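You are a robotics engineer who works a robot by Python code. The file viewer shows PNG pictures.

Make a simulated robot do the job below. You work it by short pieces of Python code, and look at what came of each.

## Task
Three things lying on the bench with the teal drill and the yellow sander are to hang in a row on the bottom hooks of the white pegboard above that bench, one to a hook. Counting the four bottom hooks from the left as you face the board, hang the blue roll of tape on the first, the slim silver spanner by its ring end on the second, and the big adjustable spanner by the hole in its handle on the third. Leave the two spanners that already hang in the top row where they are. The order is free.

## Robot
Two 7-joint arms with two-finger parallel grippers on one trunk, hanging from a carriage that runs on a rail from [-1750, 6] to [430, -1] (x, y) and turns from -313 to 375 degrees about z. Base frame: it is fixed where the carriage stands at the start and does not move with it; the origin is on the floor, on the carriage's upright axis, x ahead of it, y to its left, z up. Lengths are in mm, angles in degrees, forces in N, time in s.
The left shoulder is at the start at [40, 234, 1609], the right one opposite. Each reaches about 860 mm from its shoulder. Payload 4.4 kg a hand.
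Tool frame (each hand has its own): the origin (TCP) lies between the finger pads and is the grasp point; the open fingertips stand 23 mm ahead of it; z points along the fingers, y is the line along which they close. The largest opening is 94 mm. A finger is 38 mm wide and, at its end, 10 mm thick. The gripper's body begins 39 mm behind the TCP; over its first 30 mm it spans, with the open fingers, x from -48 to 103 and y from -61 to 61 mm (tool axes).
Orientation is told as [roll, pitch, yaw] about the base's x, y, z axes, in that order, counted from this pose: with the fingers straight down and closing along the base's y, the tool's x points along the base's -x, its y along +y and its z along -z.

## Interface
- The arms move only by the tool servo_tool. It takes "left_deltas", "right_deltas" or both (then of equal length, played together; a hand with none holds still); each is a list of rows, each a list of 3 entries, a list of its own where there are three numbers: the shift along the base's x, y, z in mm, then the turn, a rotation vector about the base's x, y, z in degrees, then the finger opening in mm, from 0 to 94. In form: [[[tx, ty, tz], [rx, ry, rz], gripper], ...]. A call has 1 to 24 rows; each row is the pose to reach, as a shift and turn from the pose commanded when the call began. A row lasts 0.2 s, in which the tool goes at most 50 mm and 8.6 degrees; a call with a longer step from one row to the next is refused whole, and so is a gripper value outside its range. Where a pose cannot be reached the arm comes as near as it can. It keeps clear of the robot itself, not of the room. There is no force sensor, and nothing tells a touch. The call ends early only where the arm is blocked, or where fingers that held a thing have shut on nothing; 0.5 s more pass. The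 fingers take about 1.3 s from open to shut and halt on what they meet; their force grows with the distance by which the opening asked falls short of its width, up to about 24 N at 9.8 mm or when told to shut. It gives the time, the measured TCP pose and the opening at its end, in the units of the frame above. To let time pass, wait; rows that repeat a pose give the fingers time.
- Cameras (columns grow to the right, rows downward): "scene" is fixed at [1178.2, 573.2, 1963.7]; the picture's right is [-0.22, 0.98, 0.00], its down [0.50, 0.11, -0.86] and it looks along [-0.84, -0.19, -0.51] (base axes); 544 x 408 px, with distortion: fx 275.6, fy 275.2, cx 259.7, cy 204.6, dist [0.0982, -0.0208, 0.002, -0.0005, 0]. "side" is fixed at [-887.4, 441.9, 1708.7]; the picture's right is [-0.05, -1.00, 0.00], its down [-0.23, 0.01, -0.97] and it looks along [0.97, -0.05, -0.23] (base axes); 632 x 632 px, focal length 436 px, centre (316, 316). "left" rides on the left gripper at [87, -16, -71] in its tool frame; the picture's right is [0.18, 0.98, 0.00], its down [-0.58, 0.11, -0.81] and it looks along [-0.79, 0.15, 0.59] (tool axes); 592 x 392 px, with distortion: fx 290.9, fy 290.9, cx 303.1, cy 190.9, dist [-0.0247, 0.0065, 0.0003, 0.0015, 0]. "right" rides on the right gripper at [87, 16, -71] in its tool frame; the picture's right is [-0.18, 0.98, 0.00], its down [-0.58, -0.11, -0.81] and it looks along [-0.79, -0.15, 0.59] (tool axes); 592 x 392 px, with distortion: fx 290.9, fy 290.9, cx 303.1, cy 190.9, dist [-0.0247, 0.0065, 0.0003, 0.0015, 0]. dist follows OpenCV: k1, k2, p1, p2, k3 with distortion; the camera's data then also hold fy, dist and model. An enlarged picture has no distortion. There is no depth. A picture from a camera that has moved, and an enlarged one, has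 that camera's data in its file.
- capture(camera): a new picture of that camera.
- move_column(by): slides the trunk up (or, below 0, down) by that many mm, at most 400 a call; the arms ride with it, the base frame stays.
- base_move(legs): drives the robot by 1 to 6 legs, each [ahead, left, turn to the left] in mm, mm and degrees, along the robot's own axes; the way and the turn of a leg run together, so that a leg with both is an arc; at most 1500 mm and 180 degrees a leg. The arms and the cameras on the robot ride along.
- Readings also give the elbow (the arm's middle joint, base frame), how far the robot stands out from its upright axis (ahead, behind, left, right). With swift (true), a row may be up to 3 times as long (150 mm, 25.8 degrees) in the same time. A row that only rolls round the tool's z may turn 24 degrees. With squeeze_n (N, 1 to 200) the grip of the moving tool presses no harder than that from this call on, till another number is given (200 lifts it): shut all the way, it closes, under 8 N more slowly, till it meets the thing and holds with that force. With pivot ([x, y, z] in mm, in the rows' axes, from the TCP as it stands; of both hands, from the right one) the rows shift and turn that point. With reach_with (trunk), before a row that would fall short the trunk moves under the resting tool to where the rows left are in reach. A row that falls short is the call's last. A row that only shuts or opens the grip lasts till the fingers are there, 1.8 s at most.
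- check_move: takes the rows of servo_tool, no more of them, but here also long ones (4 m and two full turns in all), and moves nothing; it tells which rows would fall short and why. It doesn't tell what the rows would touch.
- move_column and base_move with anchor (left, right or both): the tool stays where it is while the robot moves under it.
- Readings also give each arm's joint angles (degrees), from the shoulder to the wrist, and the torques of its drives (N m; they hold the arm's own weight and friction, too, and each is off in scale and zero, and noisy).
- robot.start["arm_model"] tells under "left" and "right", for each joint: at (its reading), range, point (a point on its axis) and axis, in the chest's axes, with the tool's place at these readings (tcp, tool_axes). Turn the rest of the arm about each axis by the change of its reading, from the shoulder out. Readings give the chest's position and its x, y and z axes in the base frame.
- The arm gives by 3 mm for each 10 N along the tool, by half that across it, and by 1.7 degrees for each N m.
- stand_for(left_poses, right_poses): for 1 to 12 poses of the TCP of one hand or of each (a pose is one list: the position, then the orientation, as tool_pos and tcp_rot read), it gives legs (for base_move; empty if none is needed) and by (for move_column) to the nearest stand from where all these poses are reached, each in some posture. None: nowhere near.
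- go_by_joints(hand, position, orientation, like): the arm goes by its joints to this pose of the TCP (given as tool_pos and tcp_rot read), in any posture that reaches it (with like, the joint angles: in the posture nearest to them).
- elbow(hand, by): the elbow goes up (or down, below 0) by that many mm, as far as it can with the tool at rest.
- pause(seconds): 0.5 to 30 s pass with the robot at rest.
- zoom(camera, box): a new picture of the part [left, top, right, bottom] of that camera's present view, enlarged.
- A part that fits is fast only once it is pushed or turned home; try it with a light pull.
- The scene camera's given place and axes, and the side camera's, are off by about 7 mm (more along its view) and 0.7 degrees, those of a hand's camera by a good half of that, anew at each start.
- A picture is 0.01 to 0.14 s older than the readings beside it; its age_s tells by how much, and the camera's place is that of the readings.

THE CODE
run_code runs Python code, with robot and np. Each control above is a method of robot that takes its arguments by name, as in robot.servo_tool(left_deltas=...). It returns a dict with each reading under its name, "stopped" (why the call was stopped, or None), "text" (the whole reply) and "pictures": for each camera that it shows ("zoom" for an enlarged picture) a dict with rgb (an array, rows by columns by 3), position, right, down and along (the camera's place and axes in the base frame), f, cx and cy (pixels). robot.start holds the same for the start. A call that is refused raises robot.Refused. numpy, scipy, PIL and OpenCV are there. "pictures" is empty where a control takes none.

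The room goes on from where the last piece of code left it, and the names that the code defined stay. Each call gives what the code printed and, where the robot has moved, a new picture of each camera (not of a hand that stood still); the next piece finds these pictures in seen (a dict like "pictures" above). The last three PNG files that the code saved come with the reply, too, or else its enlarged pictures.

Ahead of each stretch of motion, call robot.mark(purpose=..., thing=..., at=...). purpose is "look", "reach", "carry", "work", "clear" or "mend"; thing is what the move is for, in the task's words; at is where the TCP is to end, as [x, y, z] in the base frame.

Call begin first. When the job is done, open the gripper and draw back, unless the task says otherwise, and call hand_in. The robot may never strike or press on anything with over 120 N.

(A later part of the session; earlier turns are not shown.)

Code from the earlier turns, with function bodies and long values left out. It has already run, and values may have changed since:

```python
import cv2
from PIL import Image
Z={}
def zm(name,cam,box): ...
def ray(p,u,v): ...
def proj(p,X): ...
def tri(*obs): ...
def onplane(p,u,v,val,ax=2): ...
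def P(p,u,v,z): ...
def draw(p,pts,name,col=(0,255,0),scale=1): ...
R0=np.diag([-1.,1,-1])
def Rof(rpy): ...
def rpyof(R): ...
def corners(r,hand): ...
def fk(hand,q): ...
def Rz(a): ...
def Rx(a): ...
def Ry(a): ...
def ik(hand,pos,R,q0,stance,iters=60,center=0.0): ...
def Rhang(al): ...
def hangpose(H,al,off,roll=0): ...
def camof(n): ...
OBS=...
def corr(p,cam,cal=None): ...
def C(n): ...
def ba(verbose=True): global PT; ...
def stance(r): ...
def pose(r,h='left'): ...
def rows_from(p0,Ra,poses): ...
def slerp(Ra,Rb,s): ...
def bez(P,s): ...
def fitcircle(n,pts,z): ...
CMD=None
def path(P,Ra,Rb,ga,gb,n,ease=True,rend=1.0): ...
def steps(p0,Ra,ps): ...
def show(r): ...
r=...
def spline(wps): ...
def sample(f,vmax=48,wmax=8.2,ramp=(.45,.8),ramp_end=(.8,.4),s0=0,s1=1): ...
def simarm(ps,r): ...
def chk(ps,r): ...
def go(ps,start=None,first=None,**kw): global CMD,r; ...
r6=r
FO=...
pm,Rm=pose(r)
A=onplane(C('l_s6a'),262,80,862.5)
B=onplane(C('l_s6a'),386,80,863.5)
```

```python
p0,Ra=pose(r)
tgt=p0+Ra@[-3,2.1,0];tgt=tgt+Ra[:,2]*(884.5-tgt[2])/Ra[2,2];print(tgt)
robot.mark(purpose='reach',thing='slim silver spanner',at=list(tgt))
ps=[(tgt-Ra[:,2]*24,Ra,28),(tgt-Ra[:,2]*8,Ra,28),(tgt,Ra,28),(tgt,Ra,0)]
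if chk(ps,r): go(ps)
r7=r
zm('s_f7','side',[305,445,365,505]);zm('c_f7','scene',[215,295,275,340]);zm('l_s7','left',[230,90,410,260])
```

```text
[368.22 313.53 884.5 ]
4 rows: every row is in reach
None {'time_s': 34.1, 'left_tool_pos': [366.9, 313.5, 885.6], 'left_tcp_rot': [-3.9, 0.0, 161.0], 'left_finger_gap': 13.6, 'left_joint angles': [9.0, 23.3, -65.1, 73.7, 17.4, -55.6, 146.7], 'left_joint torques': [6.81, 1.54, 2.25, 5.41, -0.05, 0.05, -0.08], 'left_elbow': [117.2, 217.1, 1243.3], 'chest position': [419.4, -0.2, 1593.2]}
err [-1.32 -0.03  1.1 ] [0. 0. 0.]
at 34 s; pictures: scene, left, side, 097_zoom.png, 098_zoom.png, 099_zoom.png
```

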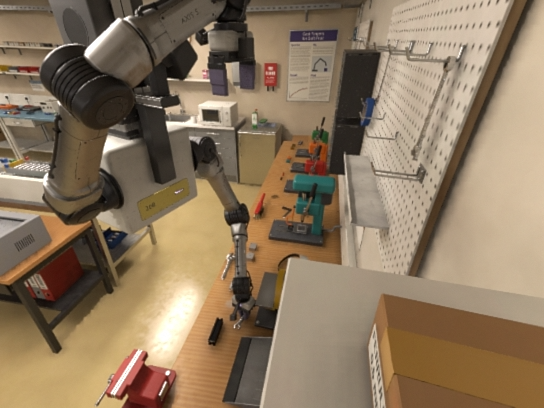

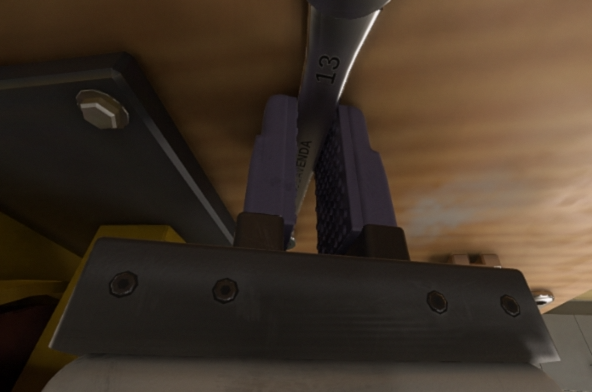

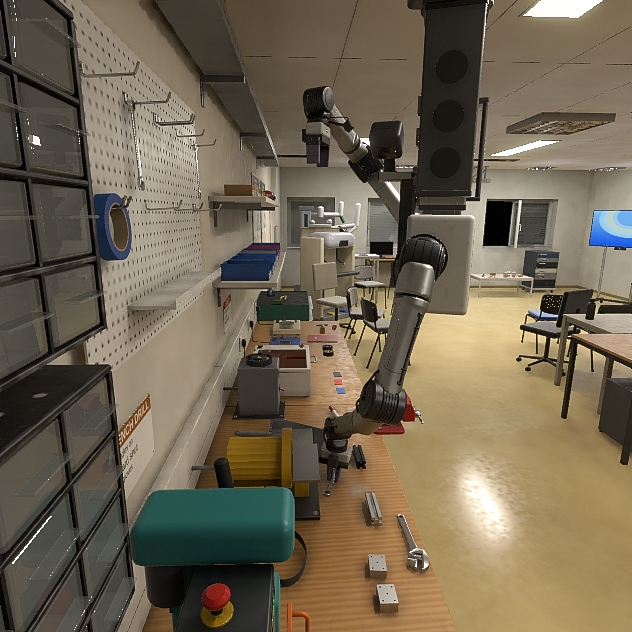

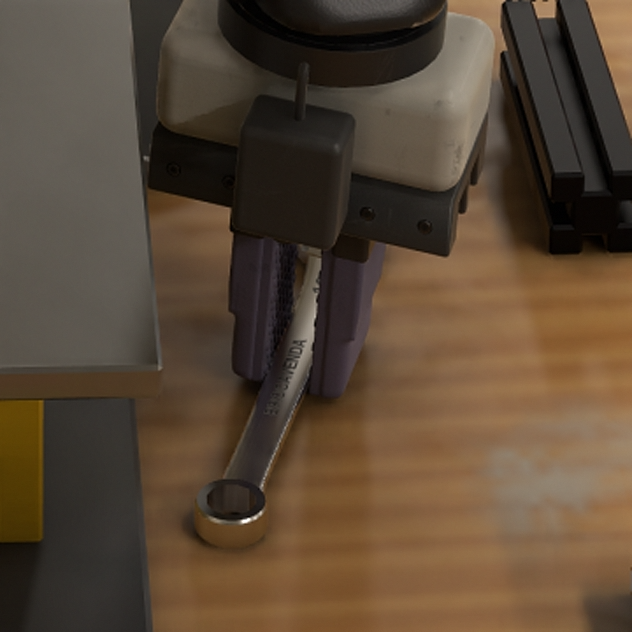

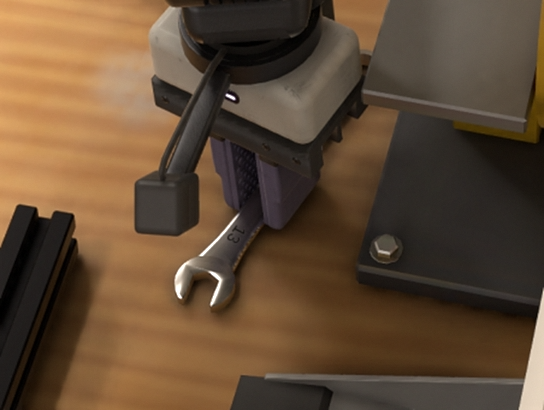

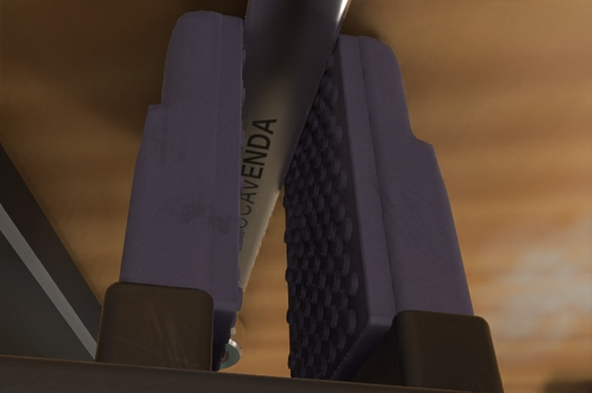

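```python
pm,Rm=pose(r)
print('ring top in tool',Rm.T@(onplane(C('s_f7'),231,500,869.8)-pm),'13',Rm.T@(tri((corr(seen['left'],'left'),327.5,69),(C('c_f7'),236,235))[0]-pm))
Z['L7']=seen['left']
B2=tri((C('s_h3'),160,268),(C('c_h'),86,185),(C('l_h2'),288,90));print('bend2',B2,'root2',tri((C('s_h2'),53,347),(C('c_h'),229,197)))
B3=tri((C('s_h3'),486,284),(C('c_h'),132,315),(C('l_h3'),204,128),(C('r_h3'),254,103));print('bend3',B3,'root3',tri((C('s_h3'),104,305),(C('c_h'),308,334),(C('l_h3'),347,262),(C('r_h3'),232,247)))
def Rh(al): return Rz(-0.3)@Rhang(al)
def hp(H,al,off,roll=0):
    R=Rh(al)@Rz(roll);return np.array(H)-R@np.array(off),R,0
offS=np.array([-86,0,20.5]);T2=PT['h2'];uT=np.array([0,-.425,.905])
pre=hp(T2+uT*16,55,offS)
p0,Ra=pose(r)
fC=spline([(p0,Ra,0),(p0-Ra[:,2]*60+[0,-4,0],Ra,0),([345,310,1040],slerp(Ra,pre[1],.05),0),([200,430,1250],slerp(Ra,pre[1],.45),0),([120,530,1480],slerp(Ra,pre[1],.85),0),(pre[0]+[0,-30,-25],pre[1],0),pre])
ps=sample(fC);thr=[hp(T2-uT*8,55,offS),hp(B2[0],32,offS),hp(B2[0]+[0,12,0],10,offS),hp(B2[0]+[0,40,-4],0,offS)]
simarm(ps+thr,r);chk(ps+thr,r);print(len(ps))
```

```text
ring top in tool [-86.75  -0.77  15.89] 13 [35.73 -3.95 16.17]
bend2 (array([ 128.11,  702.06, 1721.71]), [0.1, 0.6, 0.6]) root2 (array([ 128.8 ,  771.75, 1718.1 ]), [0.3, 0.3])
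bend3 (array([ 356.32,  701.4 , 1721.69]), [0.5, 0.3, 0.3, 0.1]) root3 (array([ 356.25,  770.52, 1717.46]), [0.0, 0.5, 0.3, 0.4])
1 [367. 310. 907.] [  8.  26. -65.  80.  17. -59. 148.] 0 24 [ 103.  219. 1249.]
3 [359. 307. 991.] [  8.  33. -64. 100.  18. -73. 150.] 0 22 [  58.  229. 1269.]
5 [ 327.  319. 1079.] [ 10.  42. -63. 118.  20. -84. 148.] 0 24 [  13.  252. 1305.]
7 [ 276.  359. 1147.] [ 15.  54. -61. 128.  25. -86. 139.] 0 16 [ -35.  279. 1362.]
9 [ 224.  406. 1211.] [ 20.  66. -58. 133.  33. -84. 128.] 0 11 [ -78.  294. 1433.]
11 [ 183.  448. 1285.] [ 26.  77. -54. 137.  42. -81. 115.] 0 7 [-108.  292. 1505.]
13 [ 146.  486. 1364.] [ 32.  88. -48. 137.  52. -77.  98.] 0 7 [-129.  273. 1571.]
15 [ 122.  520. 1449.] [ 39.  93. -41. 133.  63. -76.  79.] 0 11 [-137.  255. 1608.]
17 [ 121.  542. 1541.] [ 48.  89. -31. 129.  72. -88.  65.] 0 15 [-130.  271. 1596.]
19 [ 126.  556. 1635.] [  62.   76.  -24.  121.   73. -109.   53.] 0 6 [ -94.  333. 1569.]
21 [ 127.  589. 1711.] [  84.   68.  -36.  108.   71. -115.   44.] 0 0 [ -58.  376. 1602.]
23 [ 127.  615. 1700.] [  84.   67.  -39.  104.   69. -111.   41.] 0 4 [ -54.  381. 1600.]
25 [ 128.  679. 1641.] [ 58.  80. -41. 117.  26. -60.  63.] 0 27 [-106.  314. 1567.]
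26 [ 128.  722. 1632.] [ 54.  75. -41. 110.  10. -51.  69.] 0 34 [ -91.  332. 1545.]
26 rows: every row is in reach
22
at 34 s; pictures: scene, side
```

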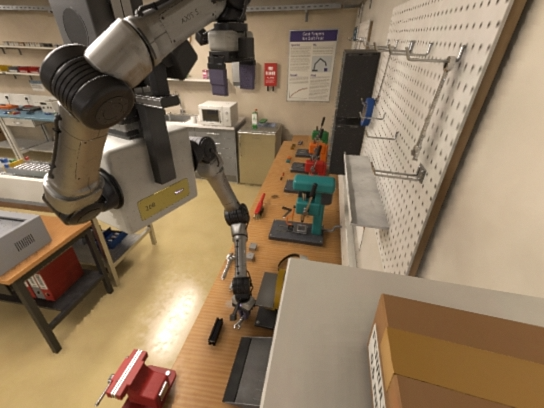

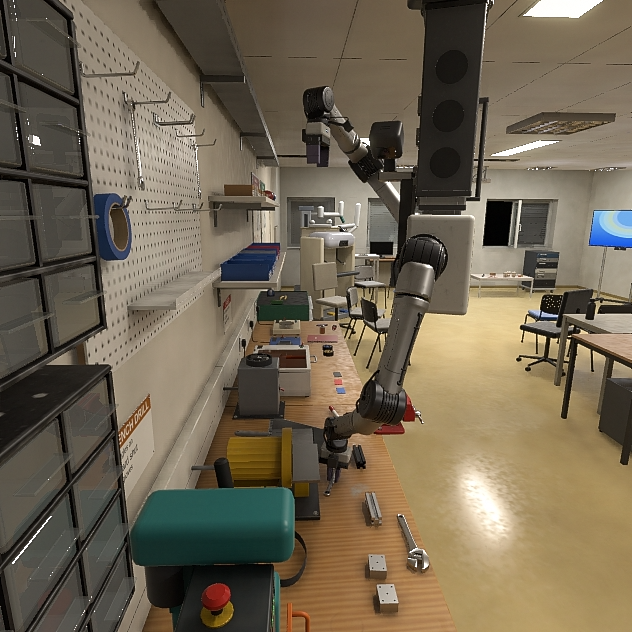

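```python
robot.mark(purpose='carry',thing='slim silver spanner',at=[128,725,1632])
p0,Ra=pose(r)
go([(p0-Ra[:,2]*d+[0,-d*.06,0],Ra,0) for d in (10,35,70,100,115)])
r8=r;Z['L8']=seen['left']
zm('l_s8','left',[230,0,410,120]);zm('s_f8','side',[305,425,365,485]);zm('c_f8','scene',[212,280,272,325])
```

```text
None {'time_s': 35.6, 'left_tool_pos': [364.9, 299.4, 1000.6], 'left_tcp_rot': [-3.9, 0.0, 161.0], 'left_finger_gap': 13.5, 'left_joint angles': [7.7, 33.1, -64.2, 102.2, 17.9, -74.0, 152.7], 'left_joint torques': [7.0, 3.58, 3.01, 6.74, -0.04, 0.12, -0.08], 'left_elbow': [58.7, 227.1, 1268.3], 'chest position': [419.5, -0.2, 1593.6]}
err [0.55 0.2  0.27] [0. 0. 0.]
at 36 s; pictures: scene, left, side, 104_zoom.png, 105_zoom.png, 106_zoom.png
```

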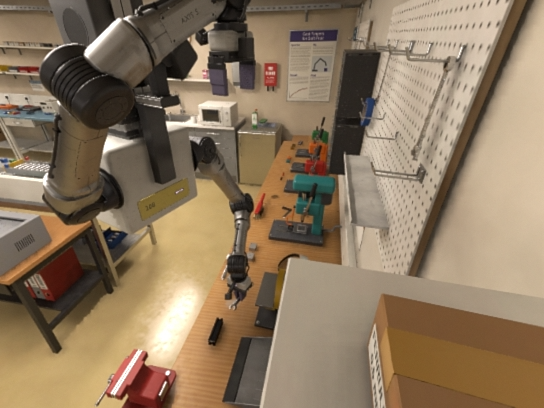

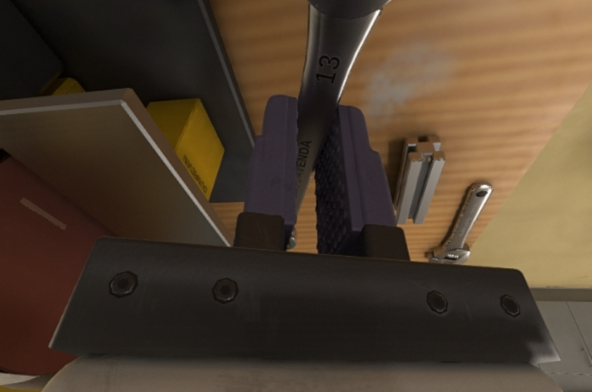

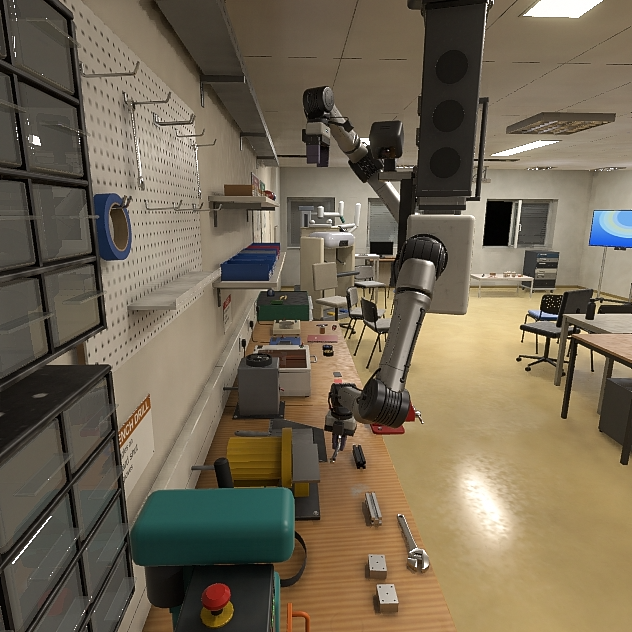

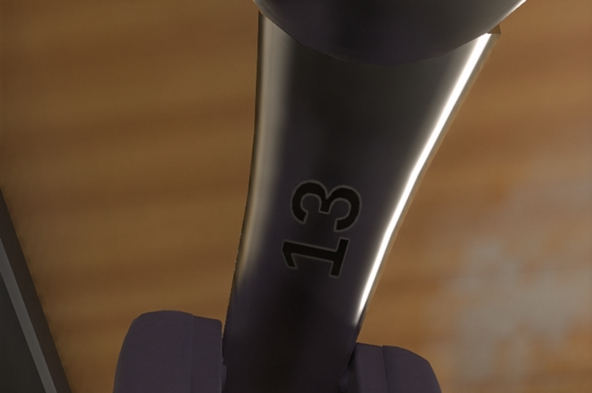

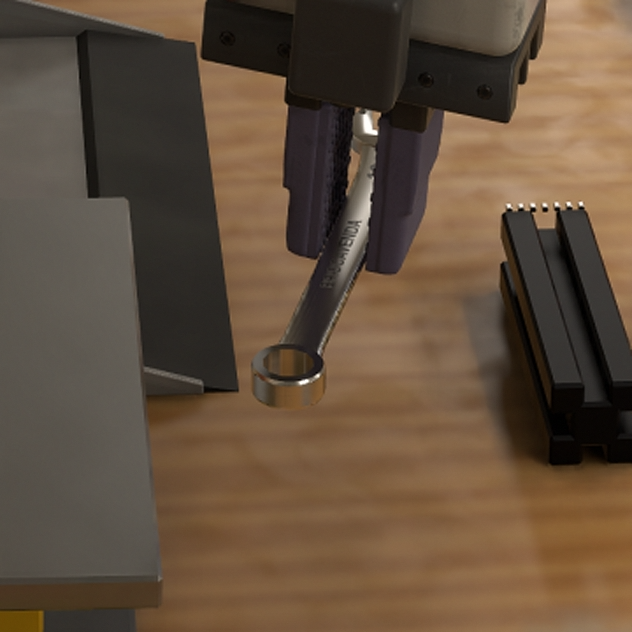

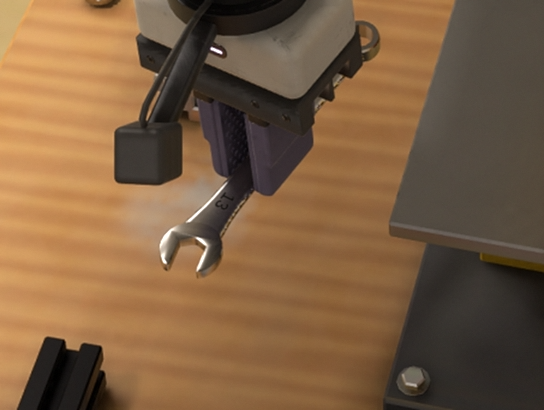

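```python
zm('l_a8','left',[395,178,530,268])
offS=np.array([-86.5,-.5,20.8])
pre=hp(T2+uT*16,50,offS)
p0,Ra=CMD
fC=spline([(p0,Ra,0),([325,325,1090],slerp(Ra,pre[1],.1),0),([190,440,1260],slerp(Ra,pre[1],.45),0),([120,535,1480],slerp(Ra,pre[1],.85),0),(pre[0]+[0,-30,-25],pre[1],0),pre])
ps=sample(fC)
if chk(ps,r): go(ps,start=CMD)
r9=r;Z['L9']=seen['left']
zm('s_9','side',[160,175,220,235]);zm('c_9','scene',[335,92,395,137]);zm('l_9','left',[240,180,360,260])
```

```text
20 rows: every row is in reach
None {'time_s': 40.0, 'left_tool_pos': [130.4, 606.2, 1715.0], 'left_tcp_rot': [-0.2, -39.9, 89.8], 'left_finger_gap': 13.5, 'left_joint angles': [86.7, 69.4, -41.2, 107.3, 68.8, -108.2, 42.7], 'left_joint torques': [12.55, 1.27, 6.47, 0.05, -0.43, 0.58, -0.11], 'left_elbow': [-64.6, 371.3, 1611.0], 'chest position': [419.4, -0.3, 1593.9]}
err [ 3.42 -1.17  0.66] [-0.1  -0.15 -0.03]
at 40 s; pictures: scene, left, side, 111_zoom.png, 112_zoom.png, 113_zoom.png
```

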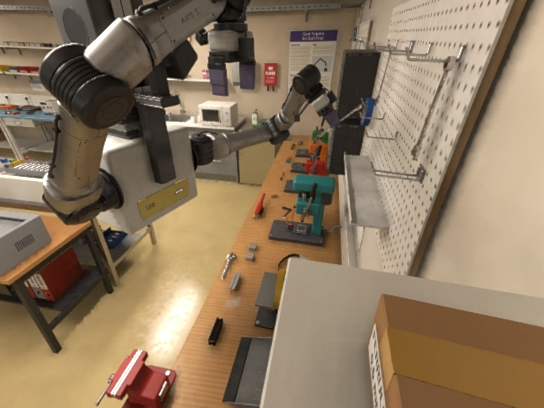

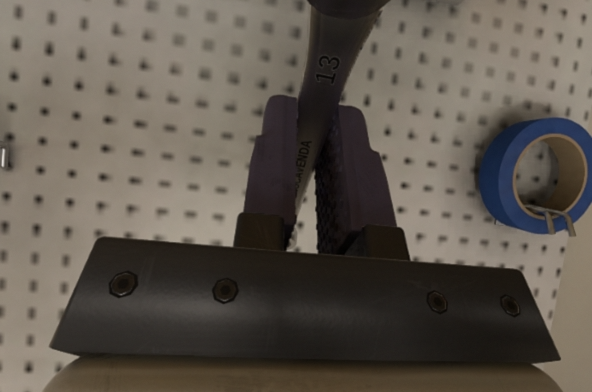

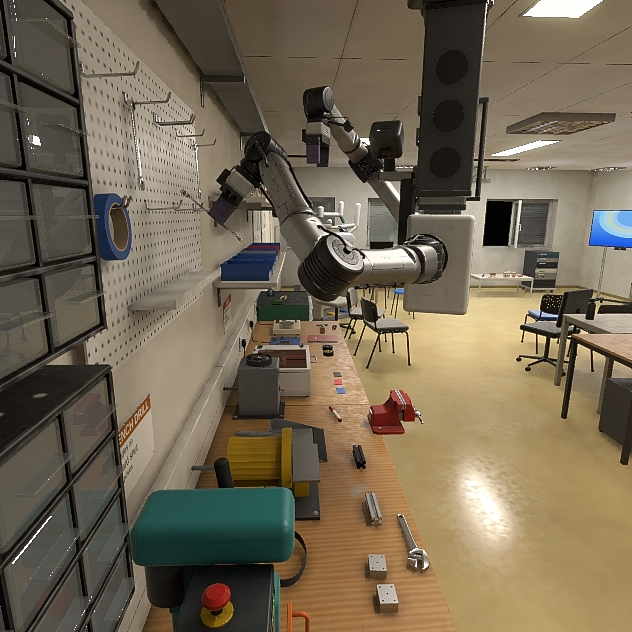

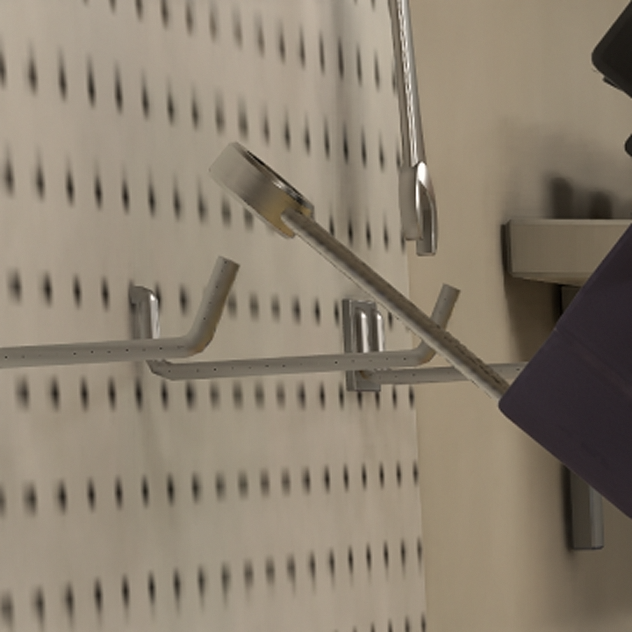

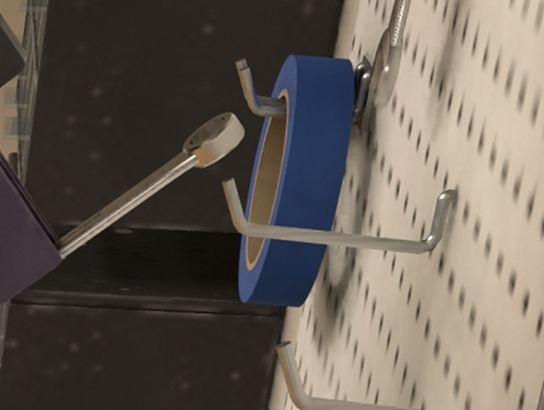

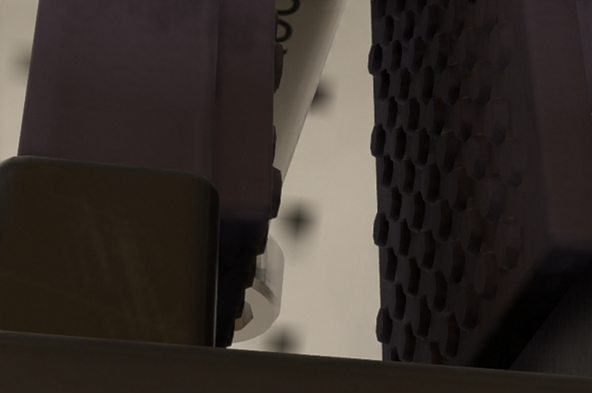

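```python
pm,Rm=pose(r)
ring=tri((C('s_9'),261.5,190),(C('c_9'),214,140));tip=tri((C('s_9'),229,259),(C('c_9'),228,180))
print(ring,tip,'model',pm+Rm@offS,'tool',Rm.T@(ring[0]-pm))
def overlay(n,curves,name,crop=None,scale=3):
    p=C(n);im=np.ascontiguousarray(p['rgb']);x0,y0=0,0
    if crop: x0,y0,x1,y1=crop;im=im[y0:y1,x0:x1]
    im=cv2.resize(im,None,fx=scale,fy=scale,interpolation=cv2.INTER_CUBIC)
    for cv in curves:
        for X in cv:
            u,v=(proj(p,X)-[x0,y0])*scale
            if abs(u)<5000 and abs(v)<5000: cv2.circle(im,(int(round(u)),int(round(v))),1,(0,255,0),-1)
    Image.fromarray(im).save(name)
def circ(c,R,rad,dz,n=28): return [c+R@[rad*np.cos(a),rad*np.sin(a),dz] for a in np.linspace(0,2*np.pi,n,endpoint=False)]
def seg(a,b,n=8): return [a+(b-a)*s for s in np.linspace(0,1,n)]
cR=pm+Rm@offS;Root2=np.array([128.5,771.7,1718.0])
cur=[circ(cR,Rm,10.6,-4.8),circ(cR,Rm,10.6,4.8),circ(cR,Rm,7.2,-4.8),seg(T2,B2[0]),seg(B2[0],Root2)]
overlay('s_9',cur,'a.png',(150,120,400,370));overlay('c_9',cur,'b.png',(140,90,300,250),4);overlay('l_9',cur,'c.png',(130,200,350,380))
```

```text
(array([ 127.68,  686.17, 1754.33]), [0.2, 0.2]) (array([ 127.48,  693.79, 1739.9 ]), [0.0, 0.0]) model [ 131.25  685.9  1754.53] tool [-86.57   3.08  21.11]
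at 40 s; pictures: a.png, b.png, c.png
```

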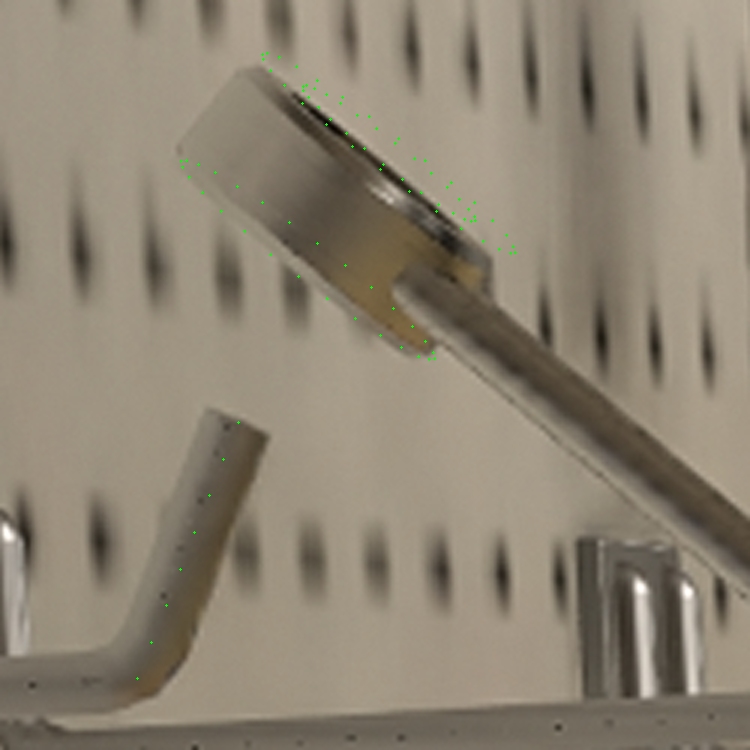

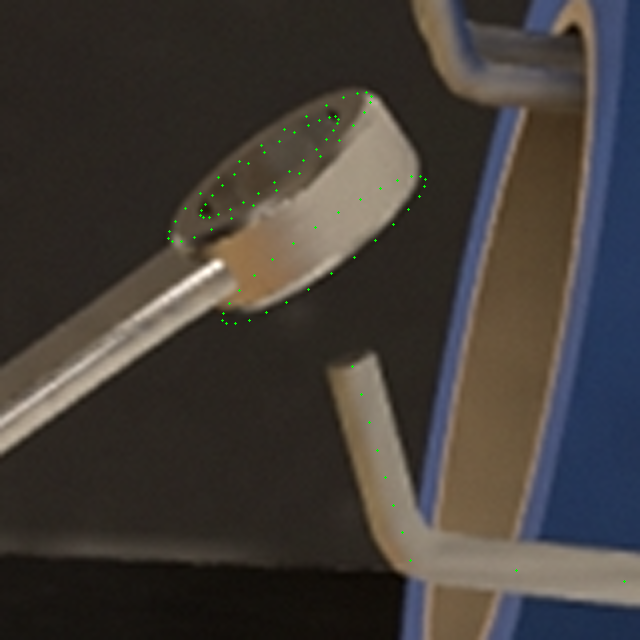

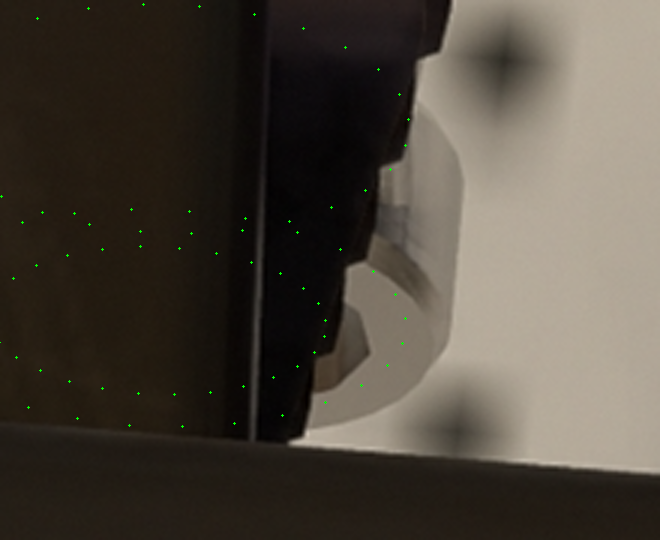

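```python
offS=np.array([-86.5,2.0,21.0])
B2p=B2[0].copy();B2p[0]=128;u2=(T2-B2p);L2=np.linalg.norm(u2);u2/=L2;print(u2,L2)
e=pm-CMD[0]
def thr(lst,off,e): return [(hp(H,al,off,ro)[0]-e*k,hp(H,al,off,ro)[1],0) for H,al,ro,k in lst]
ps=thr([(T2+u2*10,50,0,.8),(T2+u2*3,50,0,.7),(T2-u2*4,49,0,.7),(T2-u2*9,48,0,.7)],offS,e)
if chk(ps,r): go(ps,start=CMD)
pm,Rm=pose(r);print('ring',pm+Rm@offS,'want',T2-u2*9)
zm('s_10','side',[160,175,220,235]);zm('c_10','scene',[335,92,395,137]);zm('l_10','left',[240,180,360,260])
```

```text
[-0.01 -0.42  0.91] 19.63931373457917
4 rows: every row is in reach
None {'time_s': 41.3, 'left_tool_pos': [127.8, 619.1, 1688.1], 'left_tcp_rot': [-0.3, -41.9, 89.9], 'left_finger_gap': 13.5, 'left_joint angles': [82.0, 71.4, -41.6, 108.7, 66.6, -102.0, 43.2], 'left_joint torques': [13.13, 1.73, 7.06, -0.36, -0.61, 0.48, -0.08], 'left_elbow': [-69.9, 362.4, 1596.8], 'chest position': [419.5, -0.2, 1593.9]}
err [ 0.66 -0.96 -0.53] [-0.1  -0.22 -0.  ]
ring [ 126.05  697.52 1730.23] want [ 127.94  697.59 1731.37]
at 41 s; pictures: scene, left, side, 117_zoom.png, 118_zoom.png, 119_zoom.png
```

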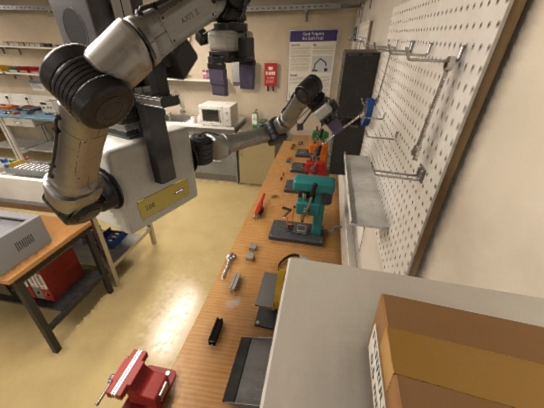

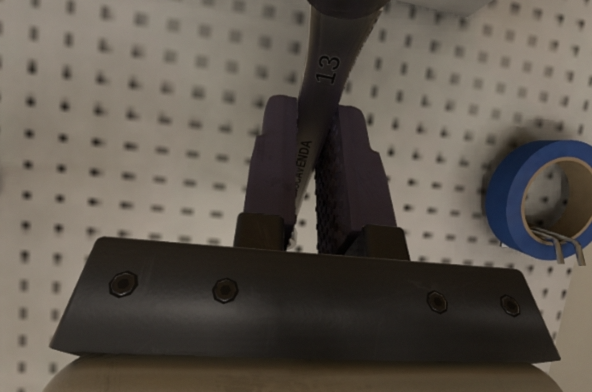

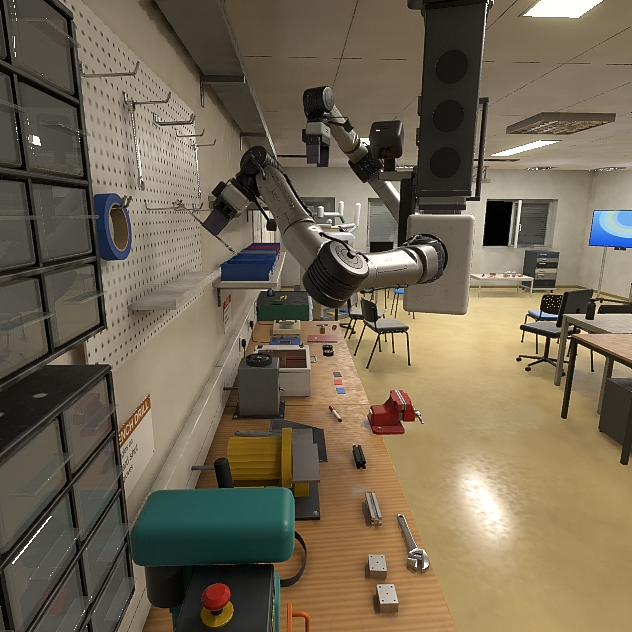

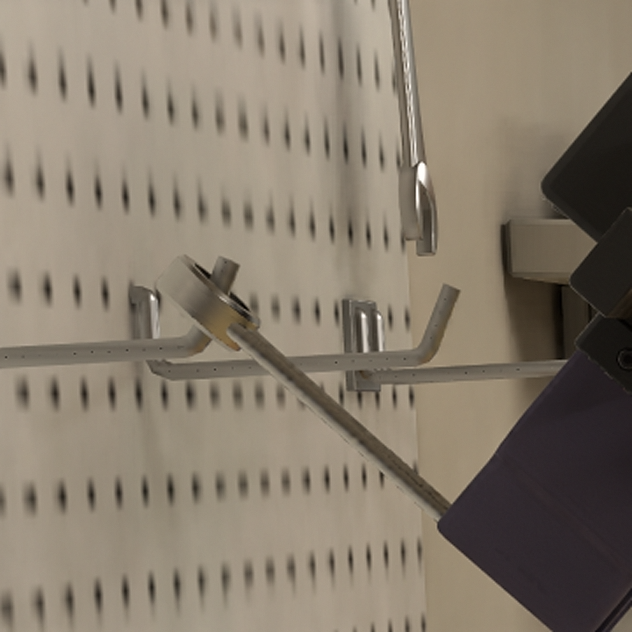

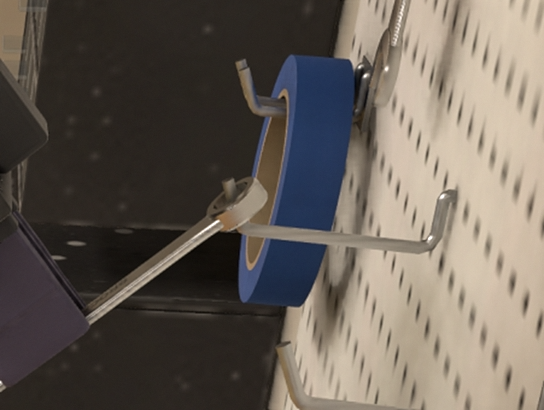

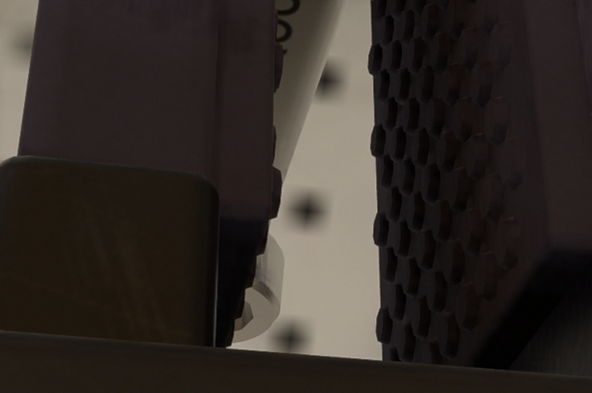

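```python
e=pm-CMD[0];v2=(Root2-B2p);v2/=np.linalg.norm(v2);n2=(u2+v2)/np.linalg.norm(u2+v2);dn=np.array([0,0,-1.])
ps=thr([(B2p+u2*7,45,0,1),(B2p+u2*3.5+n2*.7,40,0,1),(B2p+n2*1.8,33,0,1),(B2p+v2*3.5+n2*.7,26,0,1),(B2p+v2*8,19,0,1),(B2p+v2*14,13,0,1),(B2p+v2*22,7,0,1),(B2p+v2*31,3,0,1),(B2p+v2*38+dn*1.5,1,0,1),(B2p+v2*40+dn*4,0,0,1)],offS,e)
if chk(ps,r): go(ps,start=CMD)
pm,Rm=pose(r);print('ring',pm+Rm@offS,'want',B2p+v2*40+dn*4)
zm('s_11','side',[135,185,195,245]);zm('c_11','scene',[345,110,425,170]);zm('s_11b','side',[110,190,240,320])
```

```text
10 rows: every row is in reach
None {'time_s': 43.7, 'left_tool_pos': [129.9, 721.8, 1631.0], 'left_tcp_rot': [-131.3, -89.7, -139.1], 'left_finger_gap': 13.5, 'left_joint angles': [56.3, 75.7, -44.4, 109.8, 8.8, -50.7, 71.4], 'left_joint torques': [11.43, 7.81, 7.65, 1.72, -0.46, 0.35, -0.17], 'left_elbow': [-92.7, 330.4, 1547.9], 'chest position': [419.4, -0.1, 1594.0]}
err [ 0.38 -0.16  1.38] [ 0.2  -0.23 -0.1 ]
ring [ 127.7   742.52 1717.56] want [ 128.29  742.   1715.58]
at 44 s; pictures: scene, left, side, 123_zoom.png, 124_zoom.png, 125_zoom.png
```

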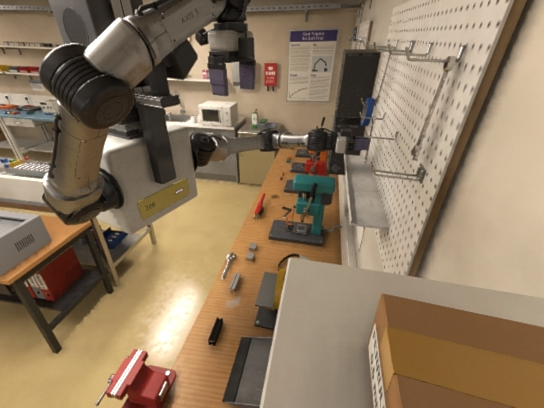

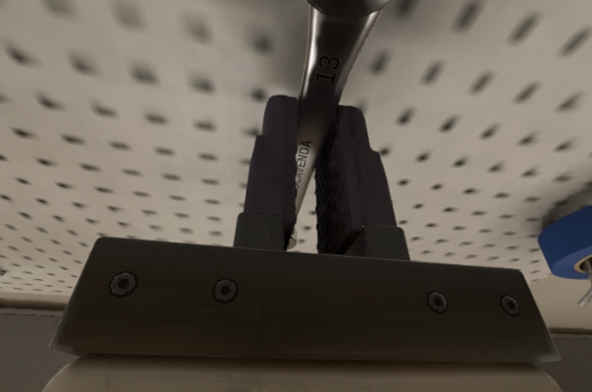

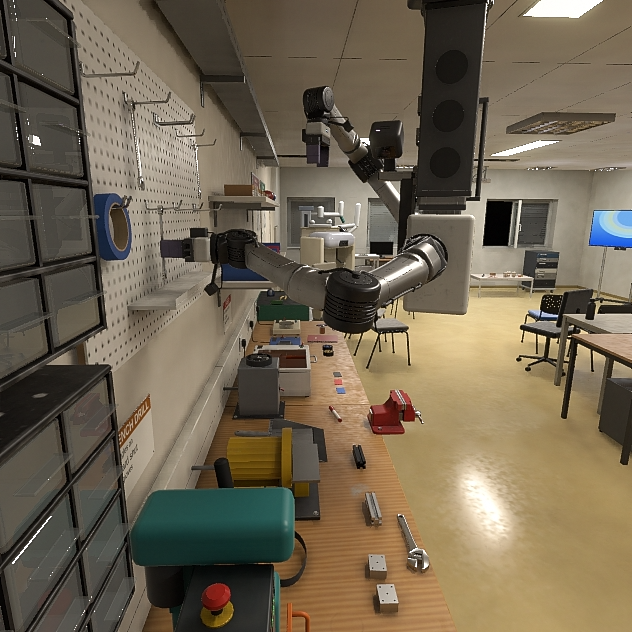

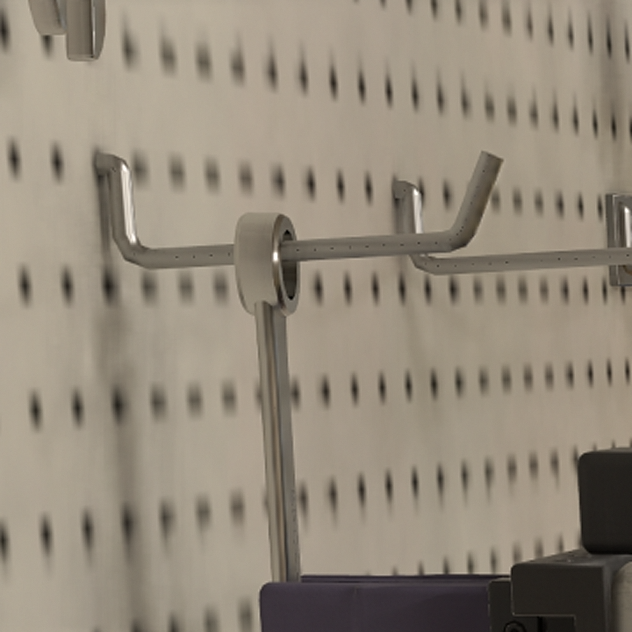

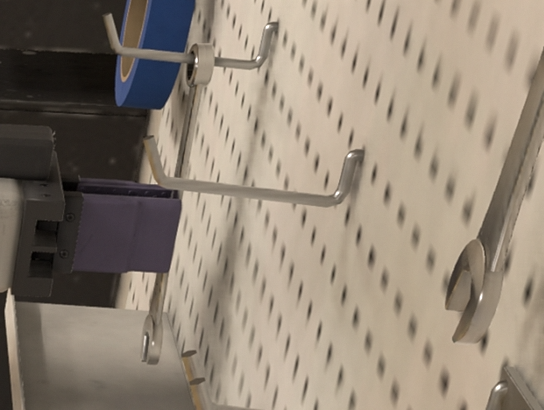

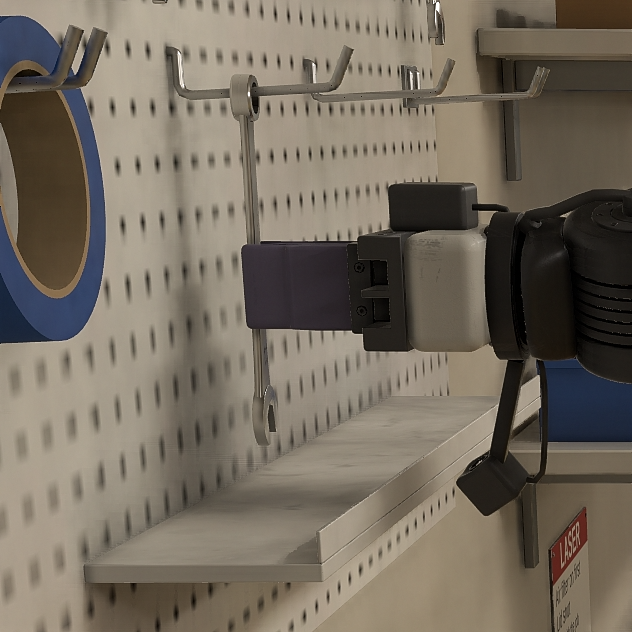

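```python
def rectify(n,z,x0=-40,x1=195,y0=95,y1=185,s=5):
    p=C(n);X,Y=np.meshgrid(np.arange(x0,x1,1/s),np.arange(y1,y0,-1/s));D=np.stack([X,Y,np.full_like(X,z)],-1)-p['position']
    a=D@p['along'];U=(p['f']*(D@p['right'])/a+p['cx']-.5).astype('f');V=(p['f']*(D@p['down'])/a+p['cy']-.5).astype('f')
    im=cv2.remap(np.ascontiguousarray(p['rgb']),U,V,cv2.INTER_CUBIC)
    for x in range(int(np.ceil(x0/20)*20),x1,20):
        cv2.putText(im,str(x),(int((x-x0)*s)+2,12),0,.4,(255,255,255))
        for y in range(int(np.ceil(y0/10)*10),y1,10): cv2.circle(im,(int((x-x0)*s),int((y1-y)*s)),1,(0,255,0),-1)
    for y in range(int(np.ceil(y0/10)*10),y1,10): cv2.putText(im,str(y),(2,int((y1-y)*s)),0,.4,(255,255,255))
    return im
Image.fromarray(np.vstack([rectify('s_adj',869.5),rectify('c_adj',869.5),rectify('l_a8',869.5)])).save('a.png')
Image.fromarray(np.vstack([rectify('s_adj',875),rectify('c_adj',875)])).save('b.png')
```

```text
at 44 s; pictures: a.png, b.png
```

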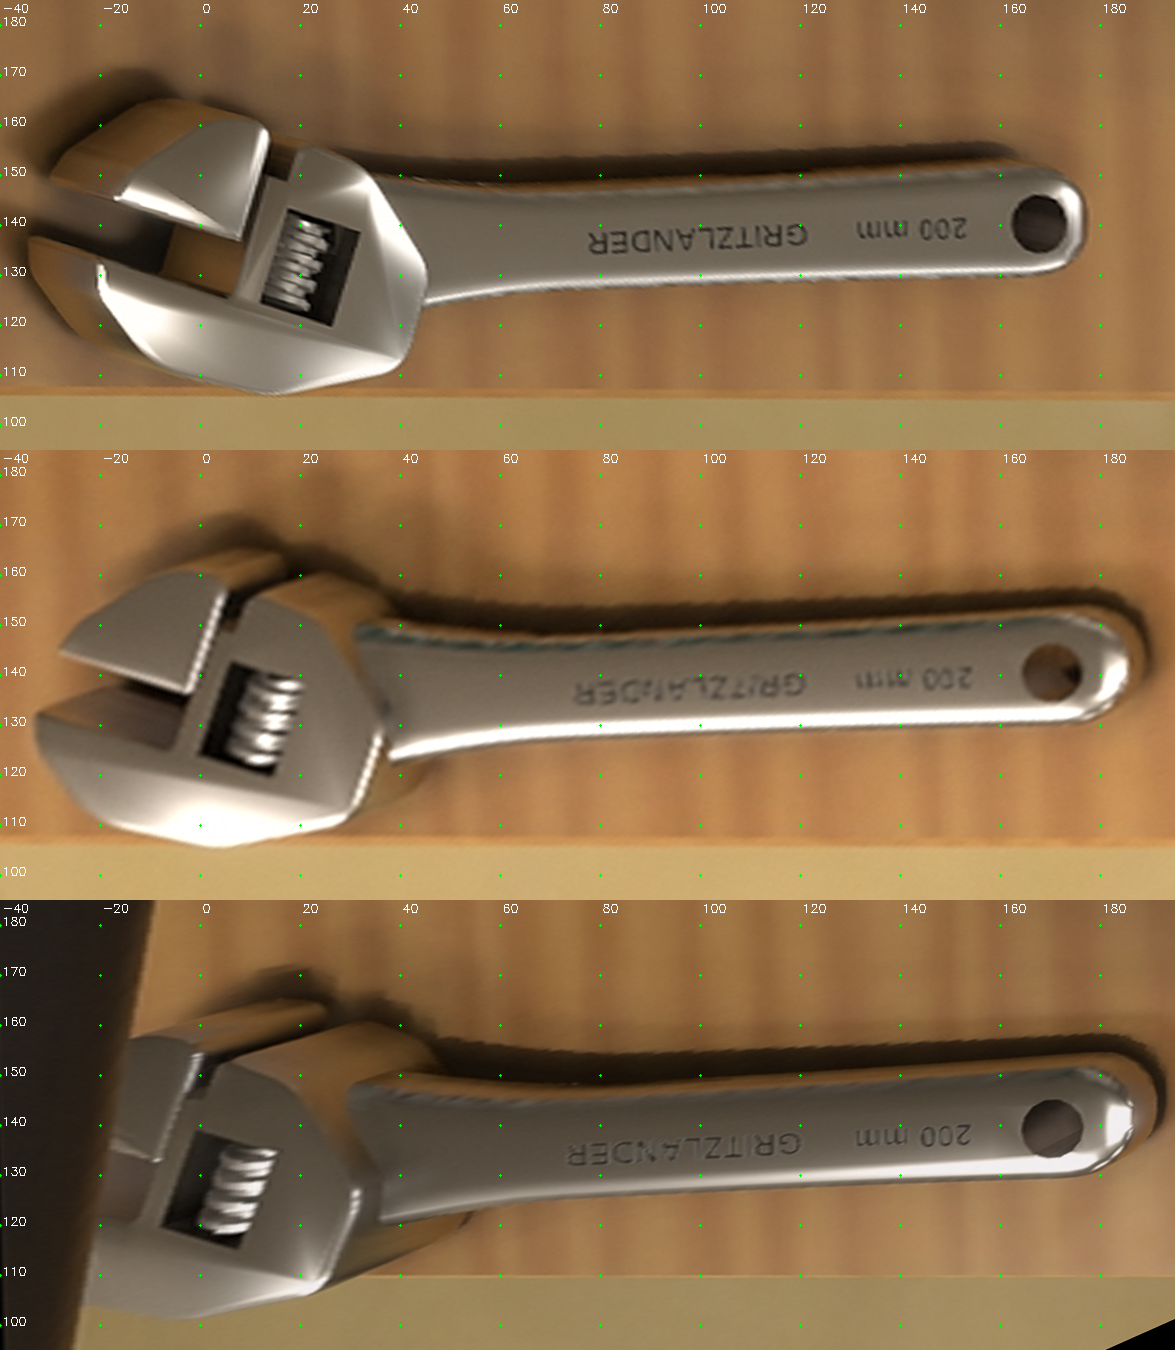

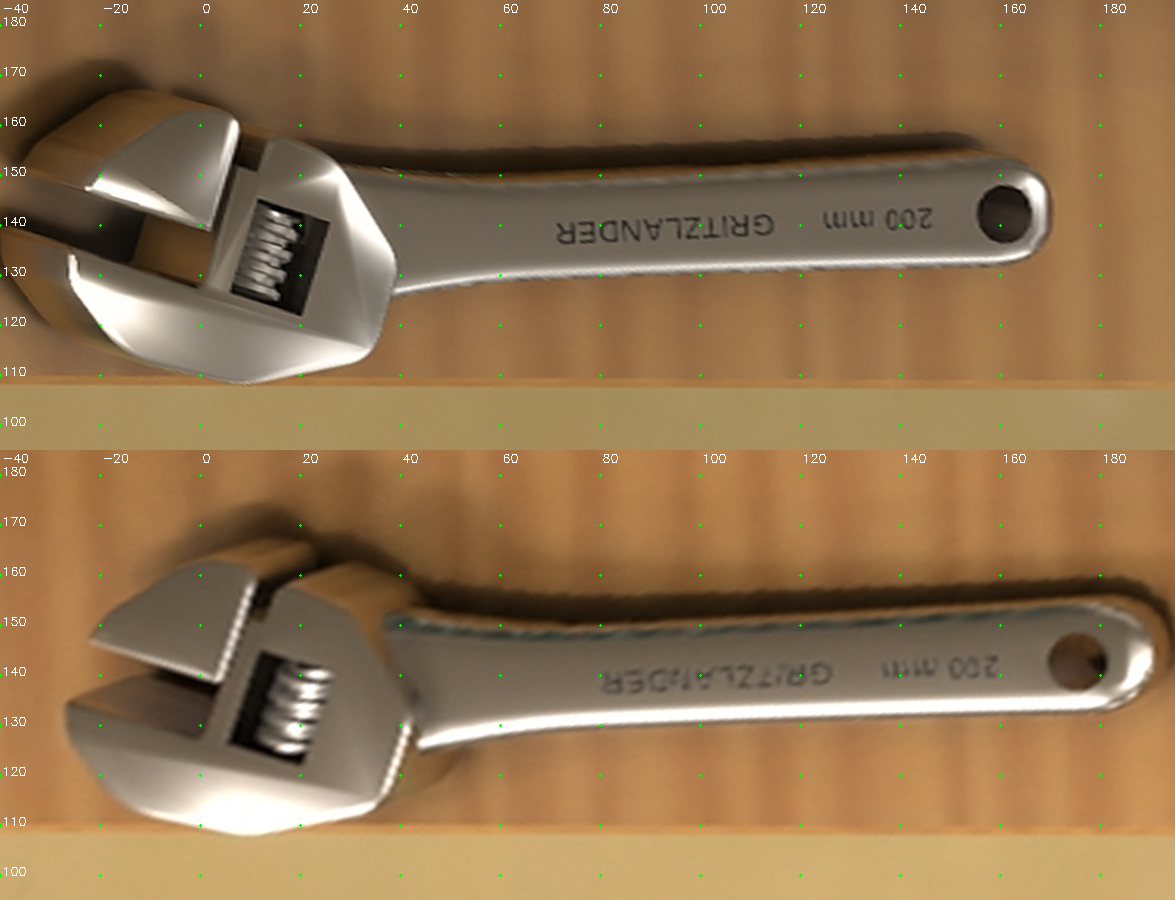

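```python
RA=Rz(1.75)@R0;pA=np.array([80,137.6,884.])
p0,Ra=CMD
pb=p0+[0,-45,0]
fA=spline([(pb,Ra,40),([90,560,1480],slerp(Ra,RA,.2),40),([30,390,1200],slerp(Ra,RA,.6),40),([65,180,1020],slerp(Ra,RA,.95),40),(pA+[0,0,80],RA,40),(pA+[0,0,45],RA,40)])
ps=sample(fA,ramp=(.7,));simarm(ps,r);chk(ps+[(pA,RA,40)],r);print(len(ps))
```

```text
1 [ 123.  657. 1606.] [ 49.  88. -45. 123.   8. -52.  80.] 0 21 [-127.  278. 1586.]
3 [ 104.  600. 1535.] [ 42. 101. -54. 130.  -2. -42.  92.] 0 14 [-147.  220. 1640.]
5 [  85.  548. 1462.] [ 40. 108. -67. 133. -18. -35. 101.] 0 11 [-149.  190. 1668.]
7 [  65.  503. 1384.] [ 39. 109. -80. 132. -33. -28. 104.] 0 12 [-151.  183. 1670.]
9 [  44.  460. 1305.] [ 37. 107. -90. 127. -45. -23. 105.] 0 17 [-152.  192. 1655.]
11 [  31.  412. 1228.] [ 31. 101. -96. 123. -50. -22. 100.] 0 21 [-150.  213. 1630.]
13 [  32.  350. 1160.] [ 23.  95. -97. 120. -41. -23.  82.] 0 24 [-145.  234. 1594.]
15 [  43.  278. 1104.] [ 17.  87. -99. 119. -27. -28.  60.] 0 25 [-138.  245. 1547.]
17 [  58.  207. 1047.] [  14.   77. -105.  115.  -15.  -36.   43.] 0 29 [-121.  251. 1484.]
19 [ 77. 144. 983.] [  12.   65. -109.  107.  -10.  -42.   37.] 0 37 [ -87.  249. 1408.]
21 [ 80. 138. 929.] [  11.   57. -109.   95.   -8.  -38.   37.] 0 38 [ -59.  243. 1367.]
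22 rows: every row is in reach
21
at 44 s; pictures: scene, side
```

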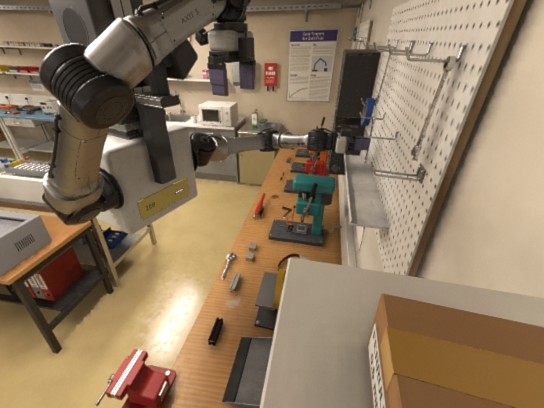

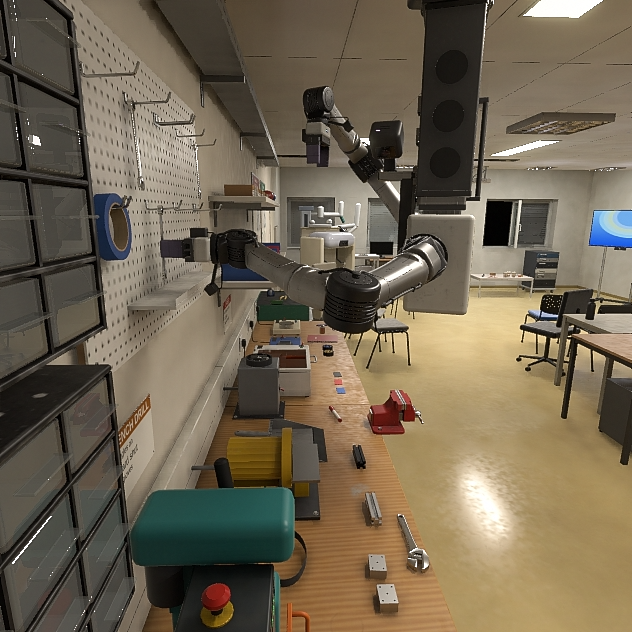

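```python
robot.mark(purpose='clear',thing='slim silver spanner',at=list(pb))
ok=go([(p0+[0,0,-1.2],Ra,0),(p0+[0,0,-1.2],Ra,40),(p0+[0,-18,-1],Ra,40),(pb,Ra,40)],start=CMD)
robot.mark(purpose='reach',thing='big adjustable spanner',at=list(pA))
if ok and chk(ps,r): go(ps,start=CMD)
r12=r;Z['L12']=r['pictures']['left'] if r['pictures'] else robot.capture(camera='left')['pictures']['left']
zm('l_a12','left',[240,155,330,215]);zm('l_a12b','left',[215,0,425,140]);zm('s_12','side',[85,180,225,320])
```

```text
None {'time_s': 45.6, 'left_tool_pos': [129.7, 676.8, 1630.0], 'left_tcp_rot': [112.0, -89.8, -22.5], 'left_finger_gap': 40.4, 'left_joint angles': [52.8, 81.9, -43.3, 119.1, 8.2, -54.5, 76.5], 'left_joint torques': [11.25, 9.35, 8.53, 0.74, -0.79, 0.23, -0.12], 'left_elbow': [-112.0, 301.3, 1568.1], 'chest position': [419.5, -0.1, 1593.9]}
err [ 0.18 -0.16  0.38] [ 0.08  0.18 -0.2 ]
21 rows: every row is in reach
None {'time_s': 50.2, 'left_tool_pos': [80.7, 136.7, 927.5], 'left_tcp_rot': [-0.3, 0.0, 1.9], 'left_finger_gap': 40.4, 'left_joint angles': [14.2, 56.2, -113.5, 94.8, -8.9, -37.7, 41.0], 'left_joint torques': [1.5, 12.44, -1.29, 4.5, 0.11, -0.05, -0.1], 'left_elbow': [-52.1, 249.7, 1365.2], 'chest position': [419.5, -0.2, 1594.0]}
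err [ 0.7 -0.9 -1.5] [-0.3  -0.01  0.15]
at 50 s; pictures: scene, left, side, 133_zoom.png, 134_zoom.png, 135_zoom.png
```

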